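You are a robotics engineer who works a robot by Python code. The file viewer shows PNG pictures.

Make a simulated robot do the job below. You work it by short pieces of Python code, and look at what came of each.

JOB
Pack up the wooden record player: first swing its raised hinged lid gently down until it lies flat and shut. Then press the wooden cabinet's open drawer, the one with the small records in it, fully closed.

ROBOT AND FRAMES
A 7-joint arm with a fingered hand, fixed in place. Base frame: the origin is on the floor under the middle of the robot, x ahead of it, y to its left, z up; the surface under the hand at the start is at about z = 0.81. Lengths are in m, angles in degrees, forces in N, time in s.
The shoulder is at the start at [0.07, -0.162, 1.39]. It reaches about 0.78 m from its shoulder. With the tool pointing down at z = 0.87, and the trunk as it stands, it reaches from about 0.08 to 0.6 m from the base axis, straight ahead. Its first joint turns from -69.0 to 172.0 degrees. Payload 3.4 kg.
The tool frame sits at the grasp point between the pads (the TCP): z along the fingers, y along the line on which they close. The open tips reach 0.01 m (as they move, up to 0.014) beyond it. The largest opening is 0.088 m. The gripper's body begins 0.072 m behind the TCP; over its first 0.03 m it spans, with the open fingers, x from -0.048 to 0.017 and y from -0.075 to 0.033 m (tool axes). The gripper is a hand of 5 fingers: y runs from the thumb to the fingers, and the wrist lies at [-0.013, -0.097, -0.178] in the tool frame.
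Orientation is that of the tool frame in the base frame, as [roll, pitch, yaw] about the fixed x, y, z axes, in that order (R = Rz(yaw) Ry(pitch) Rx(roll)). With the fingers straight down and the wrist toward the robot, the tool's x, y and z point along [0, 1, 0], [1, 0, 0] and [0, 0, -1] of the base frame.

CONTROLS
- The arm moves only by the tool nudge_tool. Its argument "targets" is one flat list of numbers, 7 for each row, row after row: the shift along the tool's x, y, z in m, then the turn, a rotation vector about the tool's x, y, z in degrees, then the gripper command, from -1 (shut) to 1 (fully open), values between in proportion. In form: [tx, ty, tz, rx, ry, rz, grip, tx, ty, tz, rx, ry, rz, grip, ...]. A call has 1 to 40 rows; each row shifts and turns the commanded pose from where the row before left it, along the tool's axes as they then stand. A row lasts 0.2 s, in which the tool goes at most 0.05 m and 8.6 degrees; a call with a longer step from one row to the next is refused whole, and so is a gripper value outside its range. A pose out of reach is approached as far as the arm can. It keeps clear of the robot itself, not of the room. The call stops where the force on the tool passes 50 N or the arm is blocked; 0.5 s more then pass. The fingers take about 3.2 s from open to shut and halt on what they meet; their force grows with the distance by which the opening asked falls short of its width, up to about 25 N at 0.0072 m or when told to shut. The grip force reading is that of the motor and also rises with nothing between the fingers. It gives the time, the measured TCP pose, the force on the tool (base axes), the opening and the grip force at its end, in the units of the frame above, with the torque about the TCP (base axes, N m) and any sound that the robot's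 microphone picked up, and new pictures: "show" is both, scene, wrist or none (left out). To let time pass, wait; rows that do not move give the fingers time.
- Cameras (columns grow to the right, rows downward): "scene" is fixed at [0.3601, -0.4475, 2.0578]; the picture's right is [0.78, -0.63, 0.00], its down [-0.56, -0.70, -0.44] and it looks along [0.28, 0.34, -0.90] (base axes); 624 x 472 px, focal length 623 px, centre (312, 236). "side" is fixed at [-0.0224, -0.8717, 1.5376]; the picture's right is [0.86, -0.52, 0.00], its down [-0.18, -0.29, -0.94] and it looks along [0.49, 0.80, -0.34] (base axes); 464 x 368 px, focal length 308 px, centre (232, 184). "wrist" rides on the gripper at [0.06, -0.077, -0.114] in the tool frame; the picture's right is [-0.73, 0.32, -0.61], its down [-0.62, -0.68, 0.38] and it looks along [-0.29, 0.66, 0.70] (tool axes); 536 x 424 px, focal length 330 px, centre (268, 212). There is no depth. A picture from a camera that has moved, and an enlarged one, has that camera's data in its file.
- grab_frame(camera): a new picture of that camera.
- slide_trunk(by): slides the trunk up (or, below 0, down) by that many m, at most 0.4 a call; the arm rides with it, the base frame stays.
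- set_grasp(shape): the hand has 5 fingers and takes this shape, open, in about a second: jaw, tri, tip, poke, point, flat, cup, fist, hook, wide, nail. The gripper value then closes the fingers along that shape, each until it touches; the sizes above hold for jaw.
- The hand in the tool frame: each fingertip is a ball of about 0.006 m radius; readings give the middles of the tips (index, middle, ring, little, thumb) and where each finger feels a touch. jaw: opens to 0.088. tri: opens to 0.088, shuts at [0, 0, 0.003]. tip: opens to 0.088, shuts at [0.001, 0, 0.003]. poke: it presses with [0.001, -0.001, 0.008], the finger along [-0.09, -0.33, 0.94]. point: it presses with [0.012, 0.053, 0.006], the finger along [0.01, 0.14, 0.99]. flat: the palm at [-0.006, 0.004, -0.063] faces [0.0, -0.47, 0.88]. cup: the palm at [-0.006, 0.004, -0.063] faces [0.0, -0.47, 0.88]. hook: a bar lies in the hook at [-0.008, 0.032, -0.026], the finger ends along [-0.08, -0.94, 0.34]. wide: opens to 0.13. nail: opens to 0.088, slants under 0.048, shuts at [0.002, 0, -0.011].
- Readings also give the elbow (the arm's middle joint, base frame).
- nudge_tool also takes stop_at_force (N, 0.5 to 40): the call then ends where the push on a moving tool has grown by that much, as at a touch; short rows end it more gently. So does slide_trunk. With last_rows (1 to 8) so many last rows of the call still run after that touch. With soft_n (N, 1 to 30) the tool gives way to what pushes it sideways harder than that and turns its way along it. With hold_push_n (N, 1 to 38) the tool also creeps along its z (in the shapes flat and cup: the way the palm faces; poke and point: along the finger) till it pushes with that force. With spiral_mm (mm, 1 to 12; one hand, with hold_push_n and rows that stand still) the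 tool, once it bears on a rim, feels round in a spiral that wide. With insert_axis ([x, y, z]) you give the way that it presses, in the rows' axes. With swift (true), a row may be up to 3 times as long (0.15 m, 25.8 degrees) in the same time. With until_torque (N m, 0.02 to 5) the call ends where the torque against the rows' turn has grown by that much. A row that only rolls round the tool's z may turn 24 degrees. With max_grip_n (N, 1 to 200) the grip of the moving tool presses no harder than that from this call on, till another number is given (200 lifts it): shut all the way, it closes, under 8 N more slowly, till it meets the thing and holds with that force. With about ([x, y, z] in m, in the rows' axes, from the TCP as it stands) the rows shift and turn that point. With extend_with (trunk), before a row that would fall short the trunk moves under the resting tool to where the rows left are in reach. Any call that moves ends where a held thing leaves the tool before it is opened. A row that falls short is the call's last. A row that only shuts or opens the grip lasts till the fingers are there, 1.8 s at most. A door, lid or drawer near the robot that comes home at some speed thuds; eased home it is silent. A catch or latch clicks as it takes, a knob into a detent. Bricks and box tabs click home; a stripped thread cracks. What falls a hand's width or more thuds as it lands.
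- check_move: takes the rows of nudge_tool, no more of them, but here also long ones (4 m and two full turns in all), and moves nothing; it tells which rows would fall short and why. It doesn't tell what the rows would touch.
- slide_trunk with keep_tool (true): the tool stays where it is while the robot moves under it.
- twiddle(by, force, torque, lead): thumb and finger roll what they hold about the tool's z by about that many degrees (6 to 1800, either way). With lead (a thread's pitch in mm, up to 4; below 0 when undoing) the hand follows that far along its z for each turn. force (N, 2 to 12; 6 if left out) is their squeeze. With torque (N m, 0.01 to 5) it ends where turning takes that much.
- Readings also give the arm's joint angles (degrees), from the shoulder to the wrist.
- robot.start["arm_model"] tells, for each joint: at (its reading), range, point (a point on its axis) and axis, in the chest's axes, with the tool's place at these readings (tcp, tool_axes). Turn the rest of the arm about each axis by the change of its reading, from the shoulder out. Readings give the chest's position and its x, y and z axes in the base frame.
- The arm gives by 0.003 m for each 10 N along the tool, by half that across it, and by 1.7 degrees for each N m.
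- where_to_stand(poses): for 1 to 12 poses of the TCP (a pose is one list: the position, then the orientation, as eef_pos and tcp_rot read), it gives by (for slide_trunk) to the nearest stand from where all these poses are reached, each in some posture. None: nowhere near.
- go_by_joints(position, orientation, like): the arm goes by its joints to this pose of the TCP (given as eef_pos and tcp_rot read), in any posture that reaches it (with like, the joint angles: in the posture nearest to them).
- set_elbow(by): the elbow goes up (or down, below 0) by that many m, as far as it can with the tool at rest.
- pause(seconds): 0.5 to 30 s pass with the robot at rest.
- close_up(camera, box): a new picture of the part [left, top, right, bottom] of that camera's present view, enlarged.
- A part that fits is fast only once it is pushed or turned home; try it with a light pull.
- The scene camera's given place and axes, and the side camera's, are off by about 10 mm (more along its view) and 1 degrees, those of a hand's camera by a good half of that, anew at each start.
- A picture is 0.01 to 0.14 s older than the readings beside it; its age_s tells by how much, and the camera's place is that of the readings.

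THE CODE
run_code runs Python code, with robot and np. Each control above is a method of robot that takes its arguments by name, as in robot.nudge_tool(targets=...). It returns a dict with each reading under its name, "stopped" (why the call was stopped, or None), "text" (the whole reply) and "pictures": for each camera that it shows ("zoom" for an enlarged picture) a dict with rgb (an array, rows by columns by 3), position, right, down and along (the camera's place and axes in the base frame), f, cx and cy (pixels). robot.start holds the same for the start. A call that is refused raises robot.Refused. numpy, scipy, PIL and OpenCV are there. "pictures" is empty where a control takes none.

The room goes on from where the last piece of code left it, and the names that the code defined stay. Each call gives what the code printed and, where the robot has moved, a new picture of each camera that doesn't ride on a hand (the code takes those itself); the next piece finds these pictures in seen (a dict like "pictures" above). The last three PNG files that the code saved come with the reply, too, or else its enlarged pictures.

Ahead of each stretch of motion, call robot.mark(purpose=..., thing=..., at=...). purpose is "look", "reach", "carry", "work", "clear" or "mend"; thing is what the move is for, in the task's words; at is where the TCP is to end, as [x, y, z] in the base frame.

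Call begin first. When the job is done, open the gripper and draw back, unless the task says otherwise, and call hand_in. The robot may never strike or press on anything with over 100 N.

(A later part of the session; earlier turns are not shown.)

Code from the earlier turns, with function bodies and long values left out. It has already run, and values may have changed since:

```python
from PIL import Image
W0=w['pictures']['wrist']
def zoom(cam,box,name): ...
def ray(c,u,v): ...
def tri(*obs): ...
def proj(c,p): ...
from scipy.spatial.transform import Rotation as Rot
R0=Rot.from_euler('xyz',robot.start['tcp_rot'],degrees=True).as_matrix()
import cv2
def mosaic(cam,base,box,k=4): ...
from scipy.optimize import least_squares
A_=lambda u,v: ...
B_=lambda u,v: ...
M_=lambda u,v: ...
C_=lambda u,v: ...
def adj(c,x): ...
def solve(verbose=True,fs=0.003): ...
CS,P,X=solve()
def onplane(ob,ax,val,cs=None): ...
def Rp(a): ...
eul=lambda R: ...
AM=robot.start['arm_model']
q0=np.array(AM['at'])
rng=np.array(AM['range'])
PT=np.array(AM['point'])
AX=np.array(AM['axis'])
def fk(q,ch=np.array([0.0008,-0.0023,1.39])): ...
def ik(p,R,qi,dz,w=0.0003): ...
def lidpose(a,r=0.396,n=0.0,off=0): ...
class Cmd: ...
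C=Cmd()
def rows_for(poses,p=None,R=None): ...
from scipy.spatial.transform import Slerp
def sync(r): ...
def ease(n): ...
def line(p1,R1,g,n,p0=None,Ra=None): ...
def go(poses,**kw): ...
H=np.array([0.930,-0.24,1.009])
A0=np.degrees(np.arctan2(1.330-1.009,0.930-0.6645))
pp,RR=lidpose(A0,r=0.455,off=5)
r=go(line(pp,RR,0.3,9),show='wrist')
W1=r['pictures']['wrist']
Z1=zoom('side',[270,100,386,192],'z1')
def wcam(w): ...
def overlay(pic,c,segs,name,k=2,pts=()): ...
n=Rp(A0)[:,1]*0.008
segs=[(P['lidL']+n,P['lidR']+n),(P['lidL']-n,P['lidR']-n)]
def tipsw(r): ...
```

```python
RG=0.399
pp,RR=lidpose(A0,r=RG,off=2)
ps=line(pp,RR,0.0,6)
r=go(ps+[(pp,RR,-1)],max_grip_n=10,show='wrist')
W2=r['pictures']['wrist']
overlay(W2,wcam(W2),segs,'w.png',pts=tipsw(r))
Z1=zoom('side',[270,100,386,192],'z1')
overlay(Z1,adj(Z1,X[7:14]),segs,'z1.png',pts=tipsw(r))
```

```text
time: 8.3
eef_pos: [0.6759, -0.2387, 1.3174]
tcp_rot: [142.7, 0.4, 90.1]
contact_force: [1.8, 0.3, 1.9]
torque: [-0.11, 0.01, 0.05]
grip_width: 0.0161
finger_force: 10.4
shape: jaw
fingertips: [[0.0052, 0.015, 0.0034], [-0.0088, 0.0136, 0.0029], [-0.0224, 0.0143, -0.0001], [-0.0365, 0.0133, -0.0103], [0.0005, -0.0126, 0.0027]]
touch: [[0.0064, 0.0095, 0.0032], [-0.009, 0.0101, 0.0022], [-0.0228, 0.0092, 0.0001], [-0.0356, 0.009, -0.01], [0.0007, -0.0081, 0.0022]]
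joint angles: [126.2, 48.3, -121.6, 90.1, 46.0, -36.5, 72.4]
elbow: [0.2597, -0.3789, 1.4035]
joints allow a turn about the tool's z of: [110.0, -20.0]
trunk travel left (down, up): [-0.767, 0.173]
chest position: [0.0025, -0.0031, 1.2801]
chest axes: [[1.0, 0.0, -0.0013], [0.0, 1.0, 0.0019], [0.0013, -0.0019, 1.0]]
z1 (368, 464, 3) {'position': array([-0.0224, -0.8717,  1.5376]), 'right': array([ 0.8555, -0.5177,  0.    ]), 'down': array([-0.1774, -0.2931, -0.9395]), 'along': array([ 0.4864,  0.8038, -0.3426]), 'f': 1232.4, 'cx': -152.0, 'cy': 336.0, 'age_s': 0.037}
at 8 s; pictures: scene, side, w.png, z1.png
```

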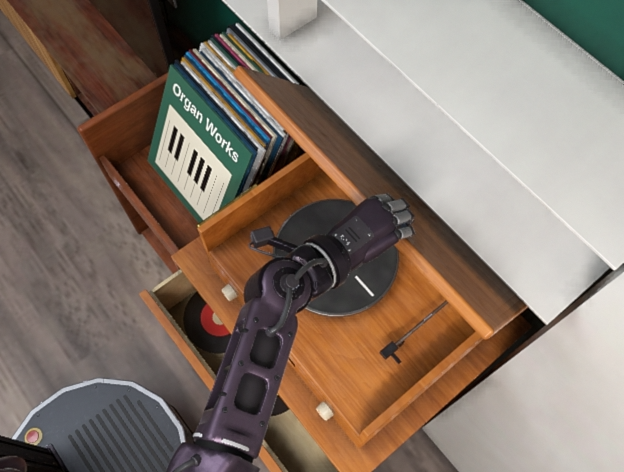

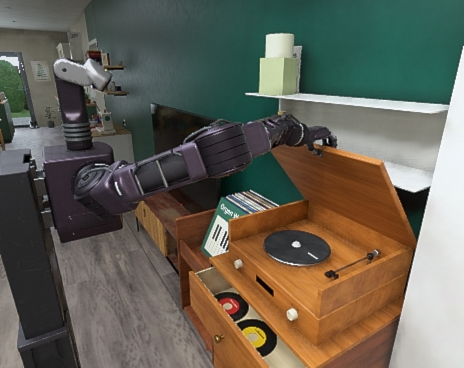

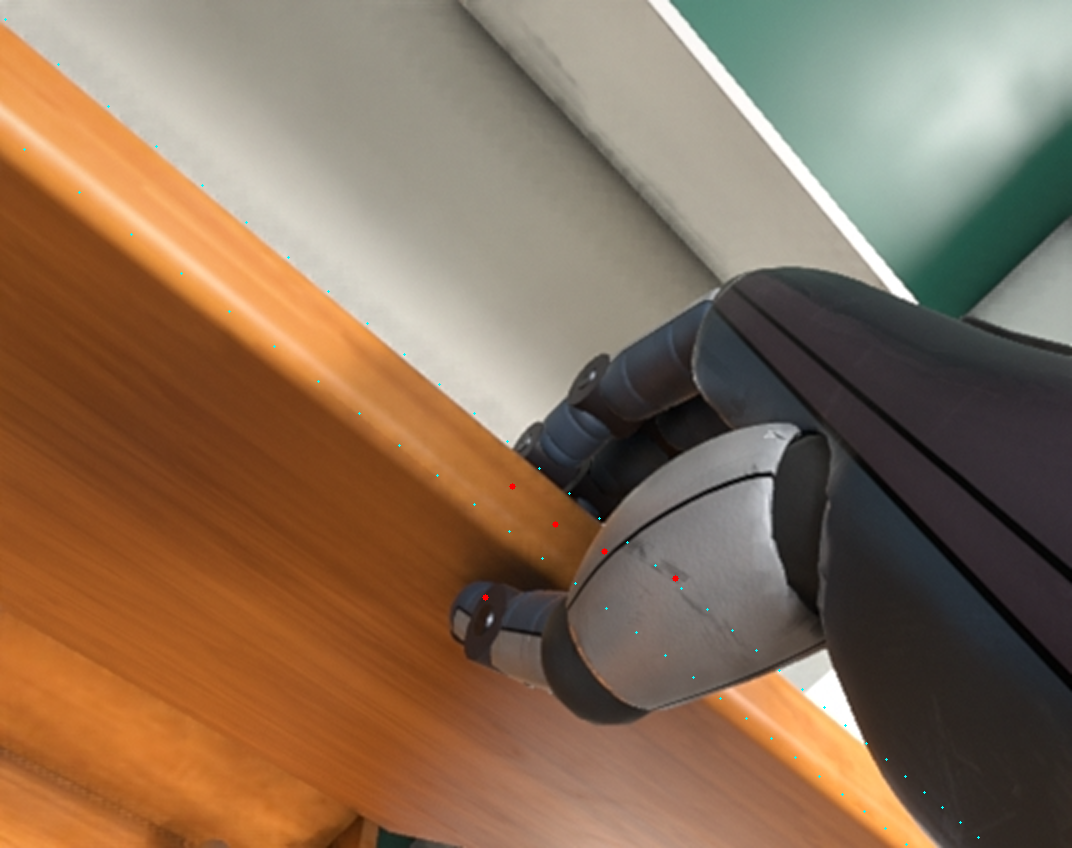

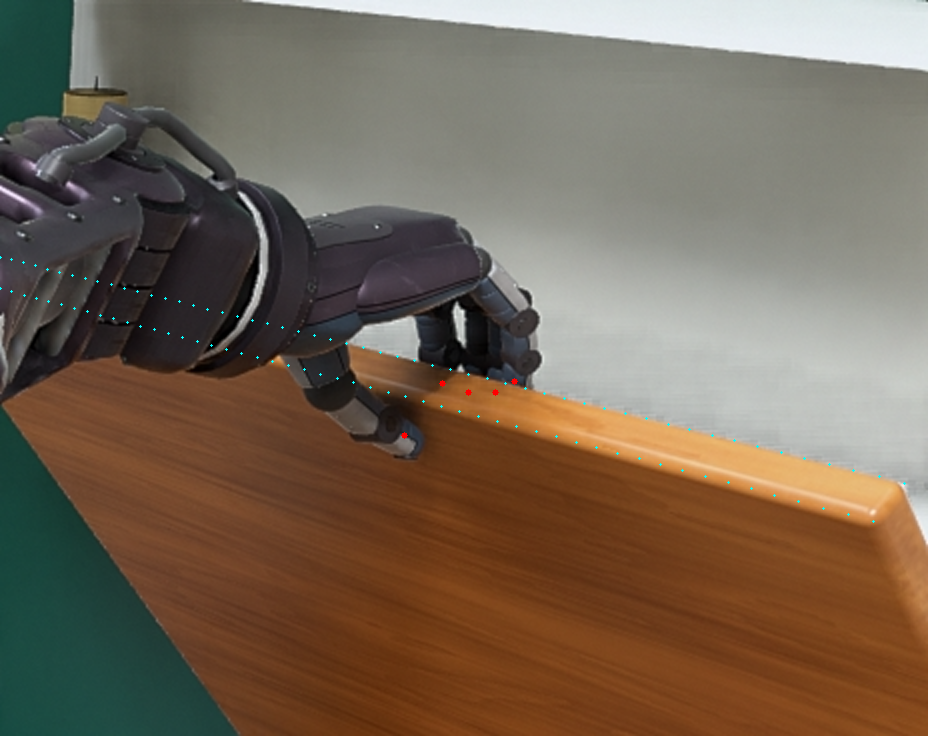

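```python
robot.mark(purpose='work',thing="record player's lid",at=[float(v) for v in lidpose(0,r=RG)[0]])
def arc(a0,a1,n,r0=RG,r1=RG,o0=2,o1=2):
    return [(*lidpose(a0+(a1-a0)*s,r=r0+(r1-r0)*s,off=o0+(o1-o0)*s),-1) for s in ease(n)]
r=go(arc(A0,27,12,o1=4),show='wrist')
print('force in lid axes',Rp(27).T@np.array(r['contact_force']))
def lidsegs(a,L=0.4166):
    R=Rp(a);e=H-R[:,2]*L;out=[]
    for s in(1,-1):
        p=e+R[:,1]*0.008*s;out.append(([p[0]+.0015,0.074,p[2]],[p[0]-.001,-0.435,p[2]]))
    return out
W2=r['pictures']['wrist']
overlay(W2,wcam(W2),lidsegs(27),'w.png',pts=tipsw(r))
Z1=zoom('side',[230,140,430,298],'z1')
overlay(Z1,adj(Z1,X[7:14]),lidsegs(27),'z1.png',pts=tipsw(r))
```

```text
time: 11.0
eef_pos: [0.5723, -0.2384, 1.1904]
tcp_rot: [121.2, 0.3, 90.2]
contact_force: [0.7, 0.6, 2.6]
torque: [-0.14, 0.02, 0.08]
grip_width: 0.0144
finger_force: 10.1
shape: jaw
fingertips: [[0.0052, 0.015, 0.0034], [-0.0088, 0.0136, 0.0029], [-0.0224, 0.0143, -0.0001], [-0.0357, 0.0122, -0.0096], [0.0004, -0.011, 0.0029]]
touch: [[0.0047, 0.0094, 0.0032], [-0.0087, 0.0106, 0.0032], [-0.0232, 0.0089, 0.0006], [-0.0363, 0.0084, -0.0105], [0.0003, -0.0078, 0.0025]]
joint angles: [95.5, 68.6, -114.2, 123.5, -26.7, -59.6, 113.2]
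elbow: [0.2089, -0.4418, 1.282]
joints allow a turn about the tool's z of: [20.0, -260.0]
trunk travel left (down, up): [-0.767, 0.173]
chest position: [0.0013, -0.003, 1.2797]
chest axes: [[1.0, 0.0, -0.0004], [0.0, 1.0, 0.002], [0.0004, -0.002, 1.0]]
force in lid axes [ 0.6         2.63441031 -0.55667073]
z1 (368, 464, 3) {'position': array([-0.0224, -0.8717,  1.5376]), 'right': array([ 0.8555, -0.5177,  0.    ]), 'down': array([-0.1774, -0.2931, -0.9395]), 'along': array([ 0.4864,  0.8038, -0.3426]), 'f': 714.8, 'cx': 4.6, 'cy': 102.8, 'age_s': 0.044}
at 11 s; pictures: scene, side, w.png, z1.png
```

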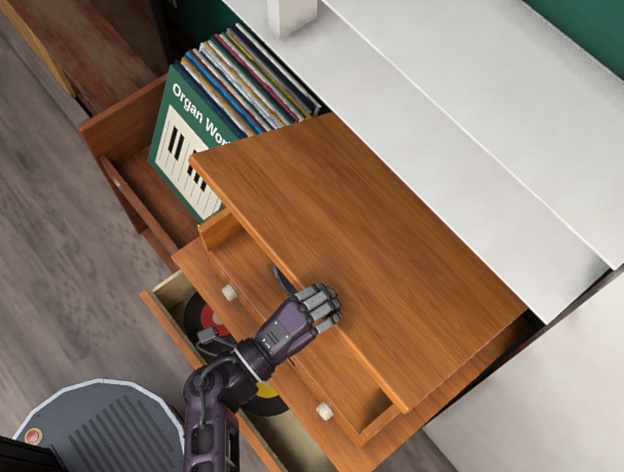

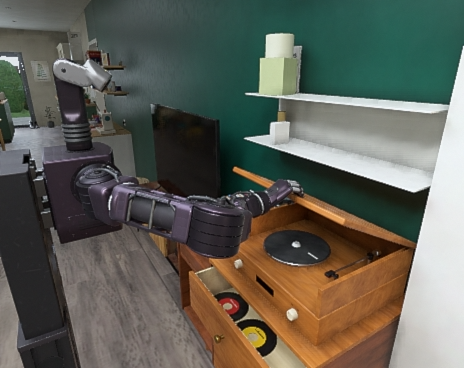

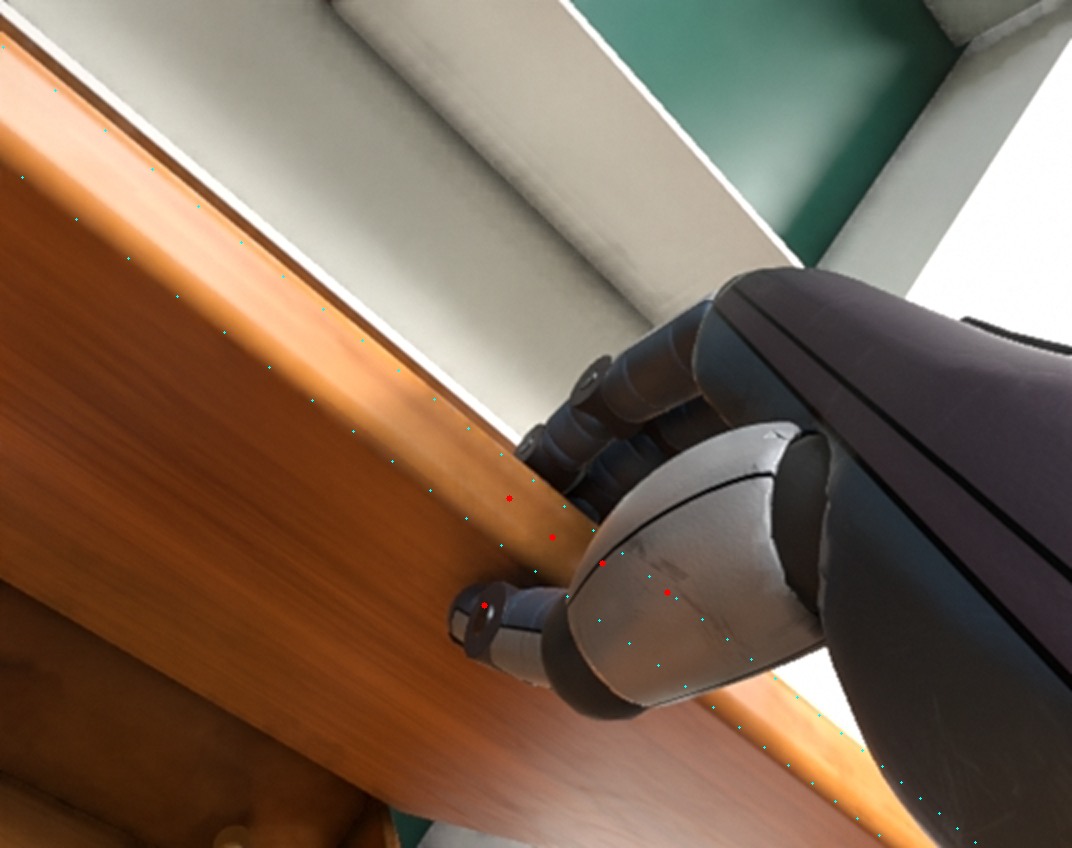

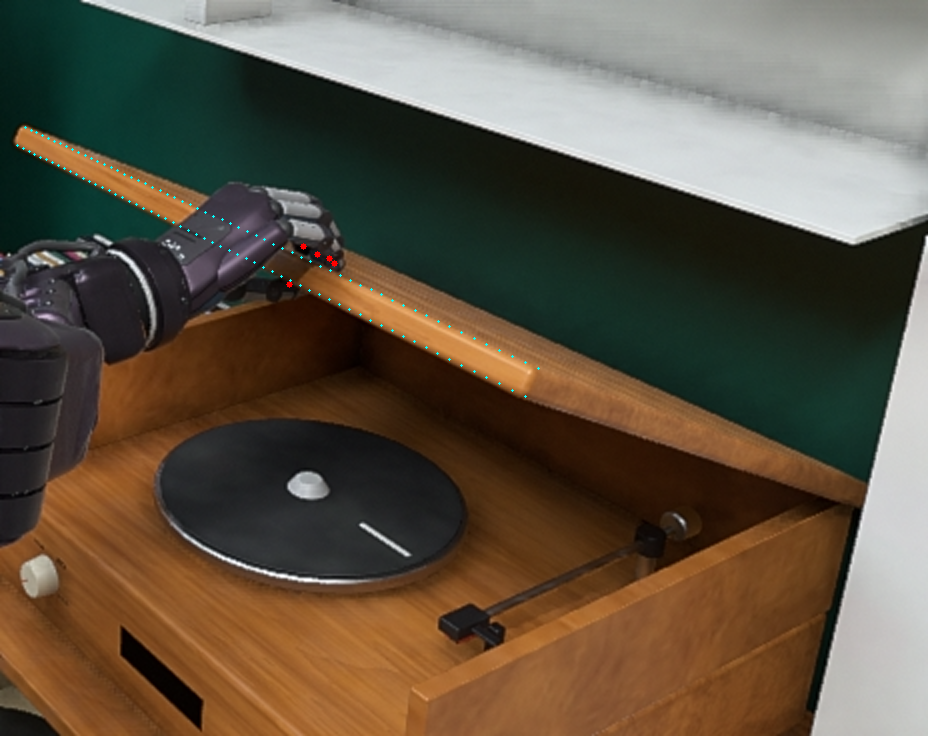

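```python
print(robot.check_move(targets=rows_for(arc(27,3,12,r1=RG+.001,o0=4,o1=6)+[(*lidpose(-1,r=RG+.001,off=6),-1)]))['text'])
r=go(arc(27,3,12,r1=RG+.001,o0=4,o1=6))
if not r['stopped'] and np.linalg.norm(r['contact_force'])<9:
    r=go([(*lidpose(a,r=RG+.001,off=6),-1) for a in np.arange(2.6,-0.9,-0.4)],stop_at_force=5,show='wrist')
    W2=r['pictures']['wrist']
    Image.fromarray(W2['rgb']).resize((1072,848),Image.LANCZOS).save('w.png')
Z1=zoom('side',[290,215,430,326],'z1')
```

```text
every row is in reach
fingertips at the last pose, as now bent (base frame): [[0.534, -0.235, 1.016], [0.533, -0.249, 1.016], [0.53, -0.263, 1.017], [0.52, -0.275, 1.016], [0.531, -0.24, 0.99]]
time: 13.8
eef_pos: [0.5277, -0.2399, 1.0305]
tcp_rot: [99.1, 0.2, 90.1]
contact_force: [-2.1, 0.3, 2.2]
torque: [-0.1, -0.07, 0.01]
grip_width: 0.0136
finger_force: 9.6
shape: jaw
fingertips: [[0.0052, 0.015, 0.0034], [-0.0088, 0.0136, 0.0029], [-0.0227, 0.0135, 0.0012], [-0.0357, 0.0122, -0.0096], [0.0008, -0.0135, 0.0024]]
touch: [[0.0048, 0.0094, 0.004], [-0.0086, 0.0097, 0.0039], [-0.0231, 0.0091, 0.001], [-0.0359, 0.0069, -0.0098], [-0.0004, -0.0091, 0.0011]]
joint angles: [39.9, 55.6, -89.4, 96.6, -82.2, -80.1, 138.1]
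elbow: [0.1965, -0.4016, 1.1272]
joints allow a turn about the tool's z of: [150.0, -100.0]
trunk travel left (down, up): [-0.767, 0.173]
chest position: [-0.0, -0.0018, 1.2811]
chest axes: [[1.0, 0.0, 0.0003], [0.0, 1.0, 0.0018], [-0.0003, -0.0018, 1.0]]
time: 15.9
eef_pos: [0.5287, -0.2395, 1.0141]
tcp_rot: [96.3, 0.2, 90.0]
contact_force: [-1.4, 0.2, 2.2]
torque: [-0.13, -0.02, -0.03]
grip_width: 0.0139
finger_force: 9.6
shape: jaw
fingertips: [[0.0066, 0.0145, 0.003], [-0.0082, 0.0138, 0.0025], [-0.0227, 0.0135, 0.0012], [-0.0357, 0.0122, -0.0096], [-0.0003, -0.0114, 0.0034]]
touch: [[0.0052, 0.0104, 0.0041], [-0.0078, 0.0097, 0.004], [-0.0231, 0.0104, 0.0013], [-0.0364, 0.0097, -0.0098], [-0.0006, -0.0079, 0.0019]]
joint angles: [28.7, 51.4, -75.4, 89.9, -91.4, -76.8, 141.6]
elbow: [0.1792, -0.3829, 1.0969]
joints allow a turn about the tool's z of: [160.0, -110.0]
trunk travel left (down, up): [-0.767, 0.173]
chest position: [-0.0013, -0.0025, 1.2802]
chest axes: [[1.0, 0.0, 0.0002], [0.0, 1.0, 0.0017], [-0.0002, -0.0017, 1.0]]
stopped in row 8: the force on the tool changed by as much as was asked; the commanded pose now lies on the row's line, as far along as the tool got
z1 (368, 464, 3) {'position': array([-0.0224, -0.8717,  1.5376]), 'right': array([ 0.8555, -0.5177,  0.    ]), 'down': array([-0.1774, -0.2931, -0.9395]), 'along': array([ 0.4864,  0.8038, -0.3426]), 'f': 1021.2, 'cx': -192.2, 'cy': -102.7, 'age_s': 0.046}
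at 16 s; pictures: scene, side, w.png, z1.png
```

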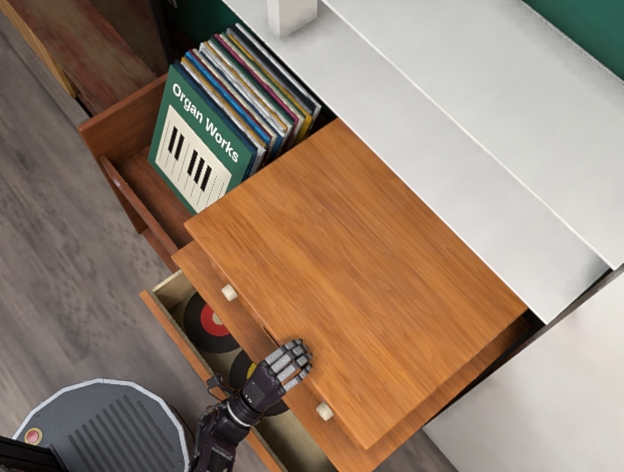

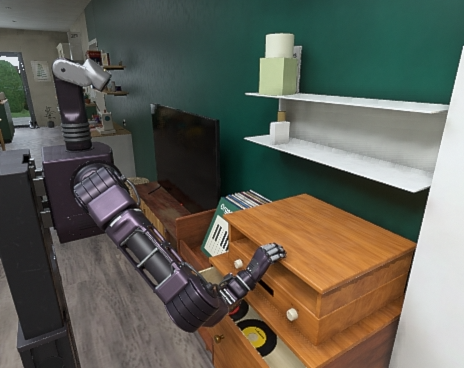

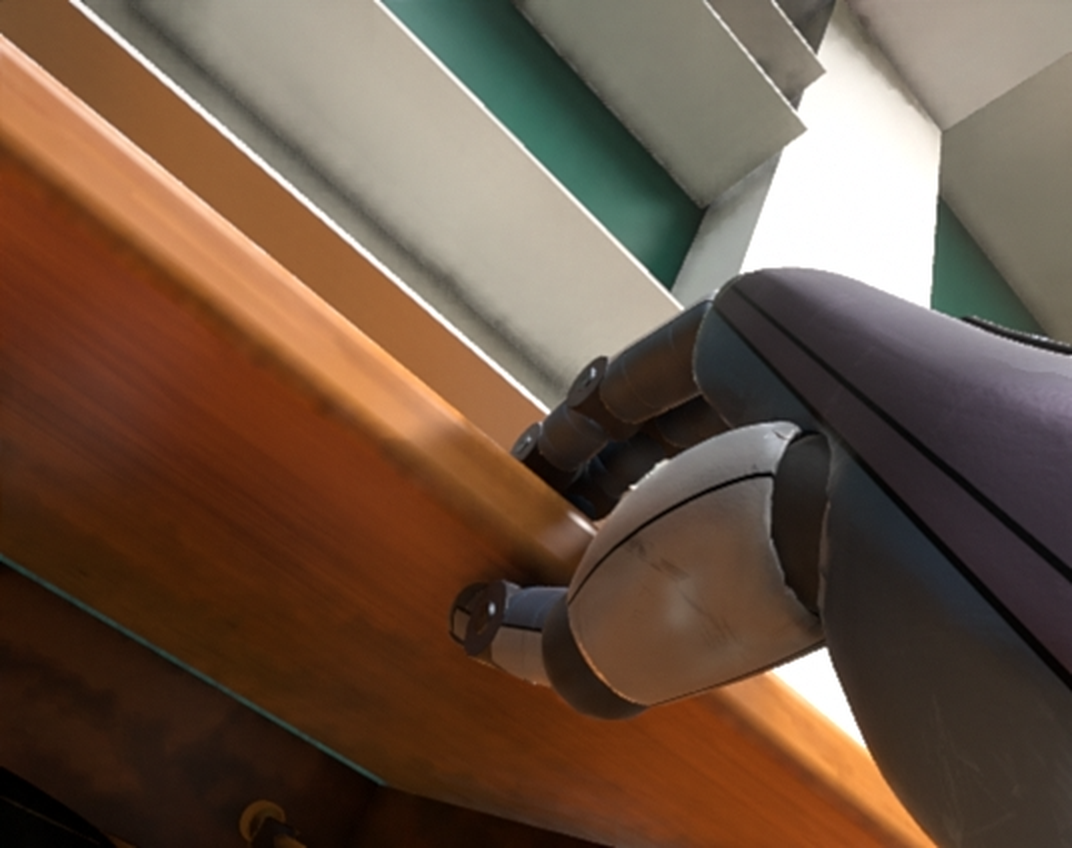

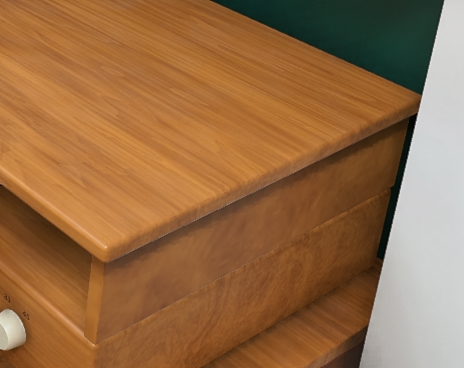

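```python
zt=1.022
ls=[([0.511,0.074,zt],[0.509,-0.436,zt]),([0.509,-0.436,zt],[0.945,-0.438,zt]),([0.511,0.074,zt],[0.947,0.072,zt]),([0.947,0.072,zt],[0.945,-0.438,zt])]
Z1=zoom('side',[215,170,425,336],'z1');overlay(Z1,adj(Z1,X[7:14]),ls,'z1.png',k=3)
Z2=zoom('side',[290,260,367,321],'z2')
Z3=zoom('side',[170,235,247,296],'z3')
```

```text
z1 (368, 464, 3) {'position': array([-0.0224, -0.8717,  1.5376]), 'right': array([ 0.8555, -0.5177,  0.    ]), 'down': array([-0.1774, -0.2931, -0.9395]), 'along': array([ 0.4864,  0.8038, -0.3426]), 'f': 680.8, 'cx': 37.6, 'cy': 31.5, 'age_s': 0.046}
z2 (368, 464, 3) {'position': array([-0.0224, -0.8717,  1.5376]), 'right': array([ 0.8555, -0.5177,  0.    ]), 'down': array([-0.1774, -0.2931, -0.9395]), 'along': array([ 0.4864,  0.8038, -0.3426]), 'f': 1856.7, 'cx': -349.5, 'cy': -457.8, 'age_s': 0.046}
z3 (368, 464, 3) {'position': array([-0.0224, -0.8717,  1.5376]), 'right': array([ 0.8555, -0.5177,  0.    ]), 'down': array([-0.1774, -0.2931, -0.9395]), 'along': array([ 0.4864,  0.8038, -0.3426]), 'f': 1856.7, 'cx': 373.6, 'cy': -307.1, 'age_s': 0.046}
at 16 s; pictures: z1.png, z2.png, z3.png
```

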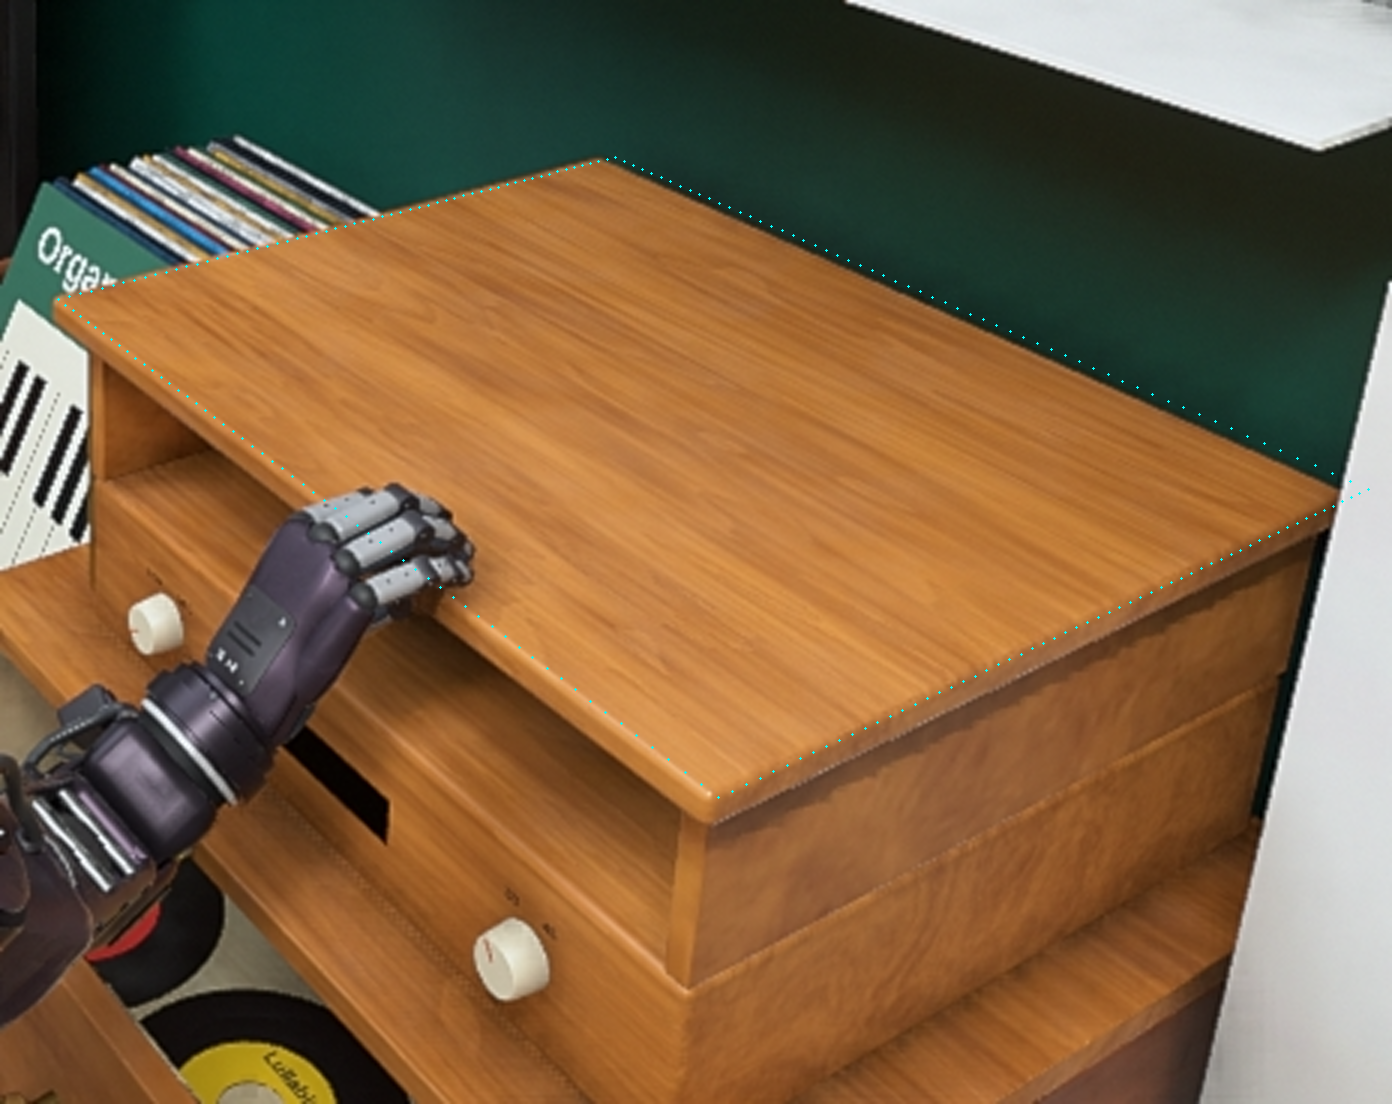

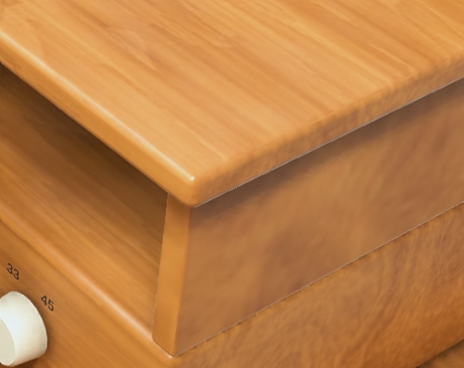

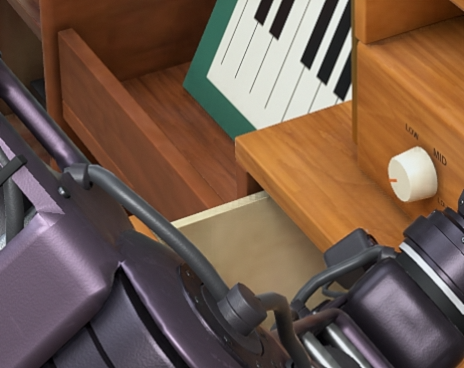

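```python
pc=np.array([0.465,-0.24,1.014]);Rc=Rp(10)
robot.mark(purpose='clear',thing="record player's lid",at=[float(v) for v in pc])
ps=[(C.p.copy(),C.R.copy(),0.0)]+line(pc,Rc,0.1,5)
print(robot.check_move(targets=rows_for(ps))['text'])
r=go(ps)
if not r['stopped']:
    robot.mark(purpose='reach',thing="cabinet's open drawer",at=[0.32,-0.24,0.70])
    r=robot.set_grasp(shape='fist');print(r['text'])
Z1=zoom('side',[190,215,306,307],'z1')
```

```text
every row is in reach
fingertips at the last pose, as now bent (base frame): [[0.471, -0.234, 1.028], [0.471, -0.248, 1.028], [0.469, -0.263, 1.028], [0.458, -0.276, 1.028], [0.466, -0.24, 1.002]]
time: 19.0
eef_pos: [0.4659, -0.2397, 1.0143]
tcp_rot: [99.8, -0.2, 90.0]
contact_force: [0.0, 0.2, 1.2]
torque: [-0.02, 0.0, -0.02]
grip_width: 0.0491
finger_force: 0.1
shape: jaw
fingertips: [[0.0061, 0.0305, 0.0037], [-0.0087, 0.0298, 0.0023], [-0.023, 0.0301, -0.0007], [-0.0361, 0.0329, -0.0098], [0.0002, -0.0311, 0.0028]]
joint angles: [10.6, 56.2, -61.2, 103.7, -95.6, -73.5, 135.6]
elbow: [0.1168, -0.4065, 1.095]
joints allow a turn about the tool's z of: [150.0, -100.0]
trunk travel left (down, up): [-0.767, 0.173]
chest position: [-0.0006, -0.0023, 1.2826]
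chest axes: [[1.0, 0.0, -0.0001], [0.0, 1.0, 0.002], [0.0001, -0.002, 1.0]]
time: 20.6
eef_pos: [0.4659, -0.2397, 1.0143]
tcp_rot: [99.8, -0.2, 90.0]
contact_force: [0.2, 0.3, 0.2]
torque: [0.01, 0.02, -0.01]
grip_width: 0.0
finger_force: 0.1
shape: fist
fingertips: [[0.0051, -0.005, -0.0454], [-0.0078, -0.007, -0.043], [-0.0207, -0.0091, -0.0502], [-0.0315, -0.0092, -0.0514], [0.019, 0.0167, -0.0159]]
joint angles: [10.6, 56.2, -61.2, 103.7, -95.6, -73.6, 135.7]
elbow: [0.1168, -0.4065, 1.095]
trunk travel left (down, up): [-0.767, 0.173]
chest position: [-0.0006, -0.0024, 1.2826]
chest axes: [[1.0, 0.0, -0.0001], [0.0, 1.0, 0.002], [0.0001, -0.002, 1.0]]
z1 (368, 464, 3) {'position': array([-0.0224, -0.8717,  1.5376]), 'right': array([ 0.8555, -0.5177,  0.    ]), 'down': array([-0.1774, -0.2931, -0.9395]), 'along': array([ 0.4864,  0.8038, -0.3426]), 'f': 1232.4, 'cx': 168.0, 'cy': -124.0, 'age_s': 0.025}
at 21 s; pictures: scene, side, z1.png
```

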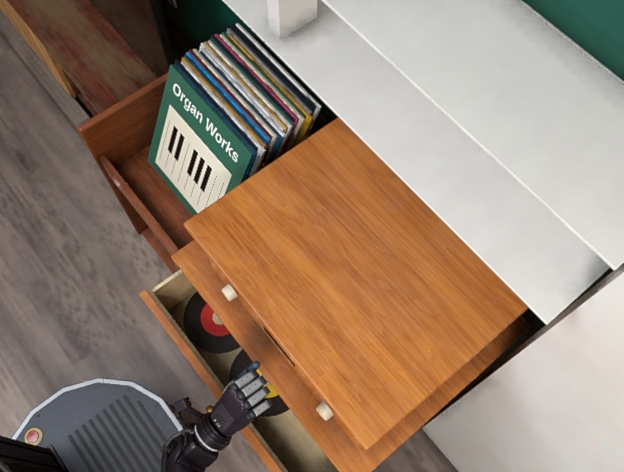

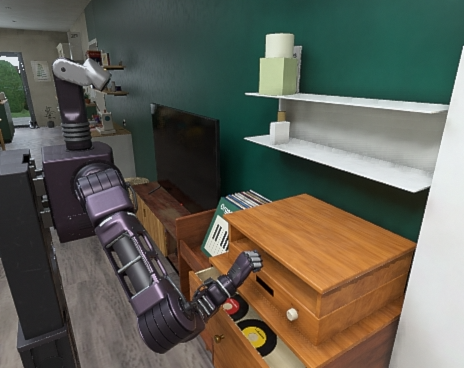

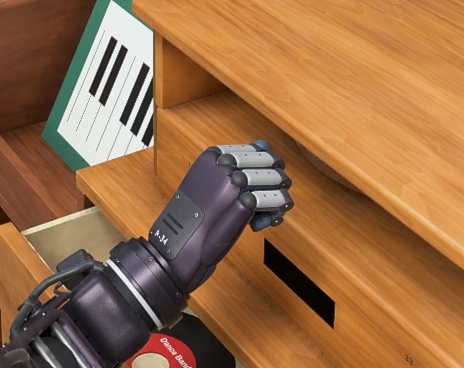

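```python
def bez(Pn,s):
    Pn=[np.array(p,float) for p in Pn]
    while len(Pn)>1:Pn=[a*(1-s)+b*s for a,b in zip(Pn,Pn[1:])]
    return Pn[0]
YD=-0.245;PD=75
ctrl=[C.p,[0.37,YD,0.94],[0.305,YD,0.80],[0.335,YD,0.70]]
ps=[]
for s in ease(16):
    u=1-(1-s)**1.6
    ps.append((bez(ctrl,s),Rp(10+(PD-10)*u),1.0))
hp=np.array([[0,0.035,-0.05],[0.019,0.023,-0.012],[0,-0.01,-0.02],[0.06,-0.077,-0.10],[0,-0.044,-0.07]])
q=np.array(r['joint angles'])
for p,R,g in ps+[(np.array([x,YD,.70]),Rp(PD),1) for x in(.38,.42,.47)]:
    w=(p+hp@R.T);d=np.hypot(np.maximum(0.372-w[:,0],0),np.maximum(w[:,2]-0.787,0)).min()
    q,e,er,pts=ik(p,R,q,-0.11)
    print(p.round(3),round(d,3),q.round(0),pts[3].round(2),pts[5].round(2),round(e,4))
rw=np.array(rows_for(ps)).reshape(-1,7);print(np.linalg.norm(rw[:,:3],axis=1).max(),np.linalg.norm(rw[:,3:6],axis=1).max())
print(robot.check_move(targets=rows_for(ps+[(np.array([x,YD,.70]),Rp(PD),1) for x in(.38,.42,.47)]))['text'])
print('carcass',onplane(M_(296,1335),1,0.132),onplane(M_(306,1360),1,0.11),onplane(M_(975,1965),1,-0.46),onplane(B_(598,987),2,0.812),onplane(B_(724,987),2,0.812))
```

```text
[ 0.462 -0.24   1.012] 0.17 [  6.  56. -56. 105. -97. -71. 136.] [ 0.11 -0.4   1.09] [ 0.27 -0.25  0.95] 0.0
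[ 0.454 -0.241  1.005] 0.171 [  2.  56. -52. 107. -96. -68. 134.] [ 0.09 -0.41  1.09] [ 0.26 -0.25  0.95] 0.0
[ 0.442 -0.241  0.994] 0.173 [ -3.  57. -49. 110. -93. -65. 132.] [ 0.08 -0.41  1.09] [ 0.24 -0.25  0.96] 0.0
[ 0.425 -0.242  0.978] 0.176 [ -7.  59. -47. 113. -89. -62. 129.] [ 0.07 -0.41  1.1 ] [ 0.22 -0.25  0.96] 0.0
[ 0.407 -0.243  0.956] 0.171 [-11.  60. -45. 116. -84. -59. 126.] [ 0.06 -0.42  1.11] [ 0.2  -0.26  0.97] 0.0
[ 0.388 -0.243  0.93 ] 0.148 [-15.  61. -45. 117. -79. -57. 123.] [ 0.05 -0.42  1.11] [ 0.19 -0.26  0.97] 0.0
[ 0.369 -0.244  0.899] 0.122 [-17.  61. -45. 117. -74. -54. 120.] [ 0.04 -0.42  1.11] [ 0.18 -0.26  0.96] 0.0
[ 0.353 -0.244  0.867] 0.098 [-17.  60. -46. 115. -68. -51. 117.] [ 0.04 -0.42  1.11] [ 0.17 -0.26  0.95] 0.0
[ 0.341 -0.245  0.833] 0.07 [-17.  58. -47. 112. -64. -48. 115.] [ 0.04 -0.41  1.1 ] [ 0.17 -0.26  0.94] 0.0
[ 0.332 -0.245  0.801] 0.042 [-15.  56. -48. 108. -59. -45. 113.] [ 0.04 -0.41  1.09] [ 0.17 -0.26  0.92] 0.0
[ 0.328 -0.245  0.771] 0.027 [-13.  54. -49. 102. -57. -41. 111.] [ 0.04 -0.4   1.08] [ 0.17 -0.26  0.9 ] 0.0
[ 0.328 -0.245  0.746] 0.026 [-11.  51. -50.  97. -55. -38. 110.] [ 0.05 -0.39  1.07] [ 0.18 -0.26  0.89] 0.0
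[ 0.329 -0.245  0.726] 0.023 [-10.  48. -50.  92. -55. -35. 110.] [ 0.05 -0.38  1.06] [ 0.19 -0.26  0.87] 0.0
[ 0.332 -0.245  0.712] 0.019 [ -9.  46. -50.  88. -56. -33. 111.] [ 0.05 -0.37  1.05] [ 0.19 -0.26  0.86] 0.0
[ 0.334 -0.245  0.703] 0.017 [ -8.  44. -50.  85. -57. -31. 112.] [ 0.05 -0.36  1.04] [ 0.19 -0.26  0.85] 0.0
[ 0.335 -0.245  0.7  ] 0.016 [ -8.  44. -49.  84. -58. -31. 112.] [ 0.05 -0.36  1.04] [ 0.2  -0.26  0.85] 0.0
[ 0.38  -0.245  0.7  ] 0.0 [ -1.  42. -50.  79. -51. -28. 107.] [ 0.08 -0.35  1.04] [ 0.24 -0.26  0.85] 0.0
[ 0.42  -0.245  0.7  ] 0.0 [  6.  39. -52.  74. -46. -25. 104.] [ 0.11 -0.34  1.03] [ 0.28 -0.26  0.85] 0.0
[ 0.47  -0.245  0.7  ] 0.0 [ 14.  35. -54.  64. -42. -20. 101.] [ 0.15 -0.32  1.03] [ 0.33 -0.26  0.85] 0.0
0.036442817785188035 7.492711653073277
every row is in reach
fingertips at the last pose, as now bent (base frame): [[0.455, -0.239, 0.743], [0.453, -0.252, 0.74], [0.449, -0.265, 0.747], [0.449, -0.276, 0.749], [0.483, -0.225, 0.721]]
carcass [0.471  0.132  0.7886] [0.4673 0.11   0.7825] [ 0.5127 -0.46    0.7822] [ 0.4685 -0.4282  0.812 ] [ 0.514  -0.4657  0.812 ]
at 21 s; pictures: scene, side
```

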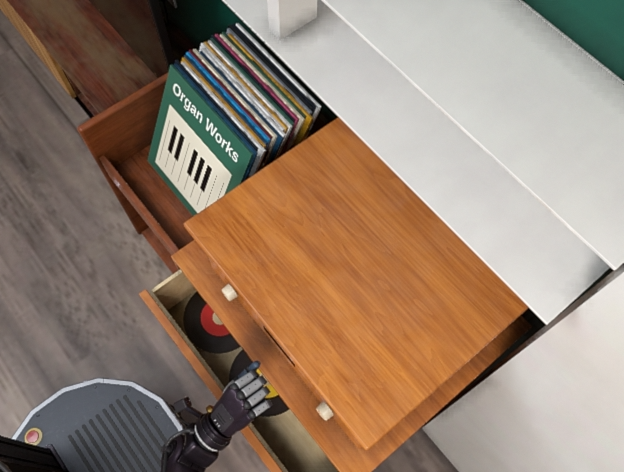

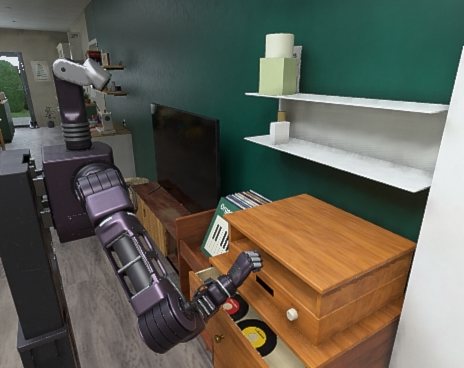

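```python
robot.mark(purpose='reach',thing="cabinet's open drawer",at=[0.335,YD,0.70])
r=go(ps,show='wrist')
W2=r['pictures']['wrist']
Image.fromarray(W2['rgb']).resize((1072,848),Image.LANCZOS).save('w.png')
Z1=zoom('side',[160,262,294,368],'z1')
Z2=zoom('scene',[150,354,306,472],'z2')
```

```text
time: 24.2
eef_pos: [0.3382, -0.2438, 0.7007]
tcp_rot: [164.8, -0.4, 89.9]
contact_force: [-0.2, -0.4, -0.3]
torque: [0.0, -0.01, -0.01]
grip_width: 0.0
finger_force: 0.0
shape: fist
fingertips: [[0.0057, -0.0053, -0.0479], [-0.0078, -0.0061, -0.0479], [-0.0205, -0.0084, -0.0531], [-0.0305, -0.0086, -0.0563], [0.0174, 0.015, -0.0159]]
joint angles: [-1.0, 47.1, -62.0, 84.6, -56.4, -37.1, 118.7]
elbow: [0.0797, -0.3718, 1.0512]
joints allow a turn about the tool's z of: [120.0, -110.0]
trunk travel left (down, up): [-0.767, 0.173]
chest position: [-0.0004, -0.0022, 1.2802]
chest axes: [[1.0, 0.0, 0.0002], [0.0, 1.0, 0.0019], [-0.0002, -0.0019, 1.0]]
z1 (368, 464, 3) {'position': array([-0.0224, -0.8717,  1.5376]), 'right': array([ 0.8555, -0.5177,  0.    ]), 'down': array([-0.1774, -0.2931, -0.9395]), 'along': array([ 0.4864,  0.8038, -0.3426]), 'f': 1066.9, 'cx': 249.3, 'cy': -269.1, 'age_s': 0.034}
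z2 (472, 624, 3) {'position': array([ 0.3601, -0.4475,  2.0578]), 'right': array([ 0.7777, -0.6286,  0.    ]), 'down': array([-0.5649, -0.6989, -0.4387]), 'along': array([ 0.2758,  0.3412, -0.8986]), 'f': 2492.0, 'cx': 648.0, 'cy': -472.0, 'age_s': 0.045}
at 24 s; pictures: scene, side, w.png, z1.png, z2.png
```

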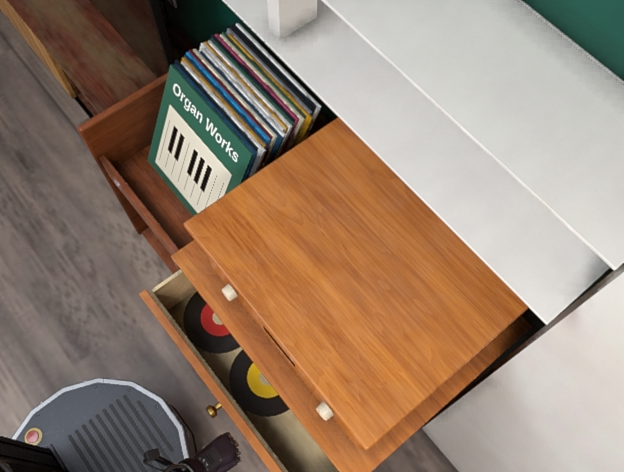

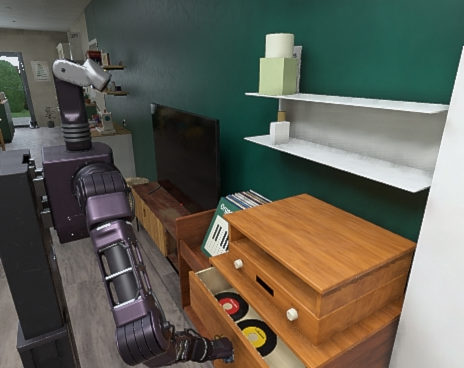

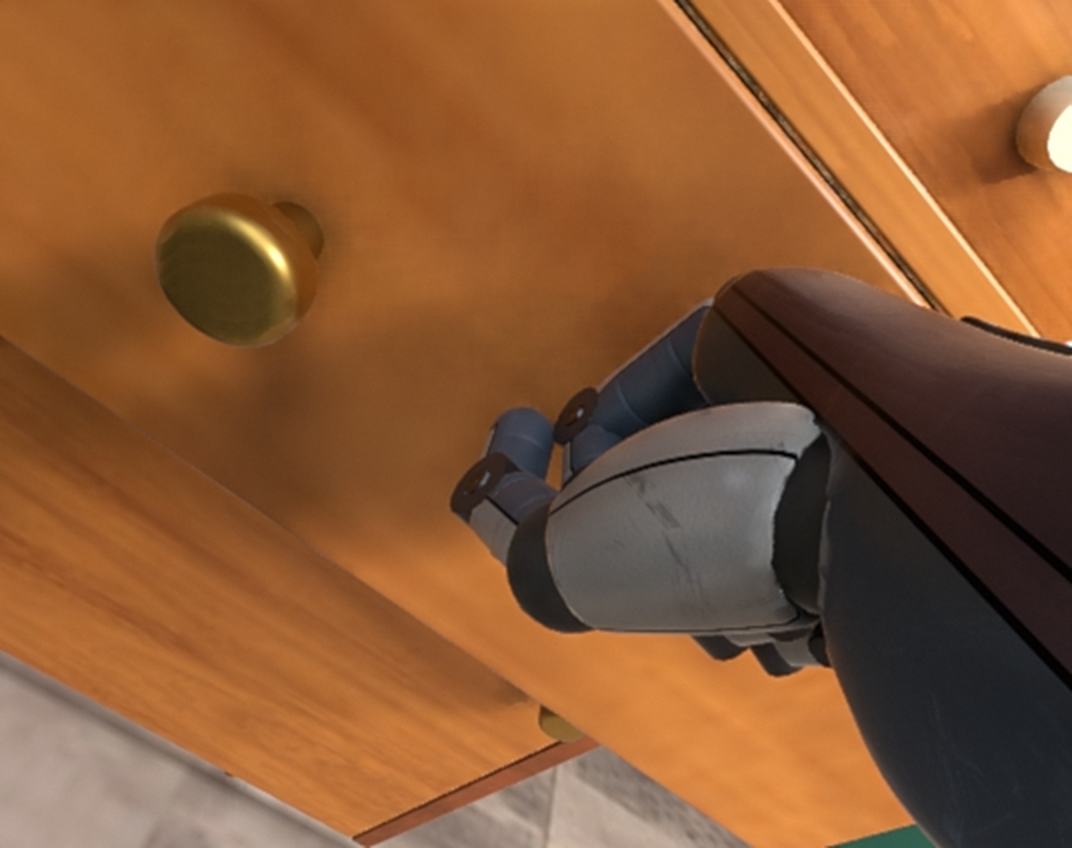

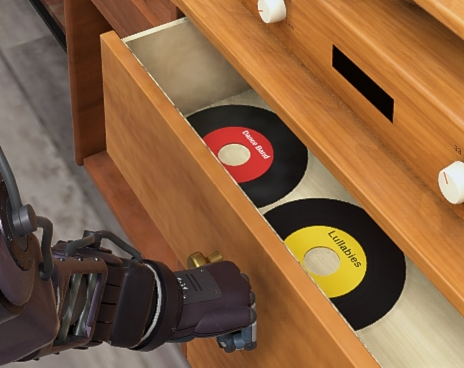

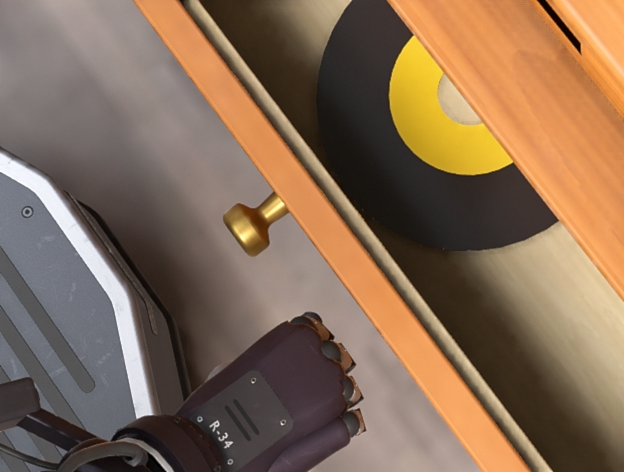

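```python
robot.mark(purpose='work',thing="cabinet's open drawer",at=[0.45,YD,0.70])
ps=[(np.array([x,YD,0.70]),Rp(PD),1.0) for x in np.arange(0.340,0.4801,0.005)]
r=go(ps,stop_at_force=14,show='wrist')
W2=r['pictures']['wrist']
Image.fromarray(W2['rgb']).resize((1072,848),Image.LANCZOS).save('w.png')
Z1=zoom('side',[180,245,335,368],'z1')
Z2=zoom('scene',[150,240,456,472],'z2')
```

```text
time: 30.1
eef_pos: [0.4562, -0.2443, 0.7]
tcp_rot: [164.5, -0.3, 89.9]
contact_force: [-6.3, -0.5, 0.0]
torque: [0.02, -0.19, -0.07]
grip_width: 0.0803
finger_force: 0.1
shape: fist
fingertips: [[0.006, -0.0041, -0.0487], [-0.0075, -0.0066, -0.0495], [-0.0205, -0.0084, -0.0531], [-0.0305, -0.0086, -0.0563], [0.0157, 0.015, -0.0157]]
touch: [-, [-0.009, 0.0235, -0.0257], -, -, -]
joint angles: [16.5, 38.9, -64.5, 67.1, -45.7, -25.8, 112.3]
elbow: [0.1548, -0.3348, 1.0382]
joints allow a turn about the tool's z of: [150.0, -100.0]
trunk travel left (down, up): [-0.768, 0.172]
chest position: [-0.0015, -0.002, 1.2802]
chest axes: [[1.0, 0.0002, 0.0009], [-0.0003, 1.0, 0.0019], [-0.0009, -0.0019, 1.0]]
heard: click
stopped in row 27: the force on the tool changed by as much as was asked; the commanded pose now lies on the row's line, as far along as the tool got
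z1 (368, 464, 3) {'position': array([-0.0224, -0.8717,  1.5376]), 'right': array([ 0.8555, -0.5177,  0.    ]), 'down': array([-0.1774, -0.2931, -0.9395]), 'along': array([ 0.4864,  0.8038, -0.3426]), 'f': 921.8, 'cx': 155.7, 'cy': -182.5, 'age_s': 0.023}
z2 (472, 624, 3) {'position': array([ 0.3601, -0.4475,  2.0578]), 'right': array([ 0.7777, -0.6286,  0.    ]), 'down': array([-0.5649, -0.6989, -0.4387]), 'along': array([ 0.2758,  0.3412, -0.8986]), 'f': 1267.5, 'cx': 330.3, 'cy': -8.1, 'age_s': 0.033}
at 30 s; pictures: scene, side, w.png, z1.png, z2.png
```

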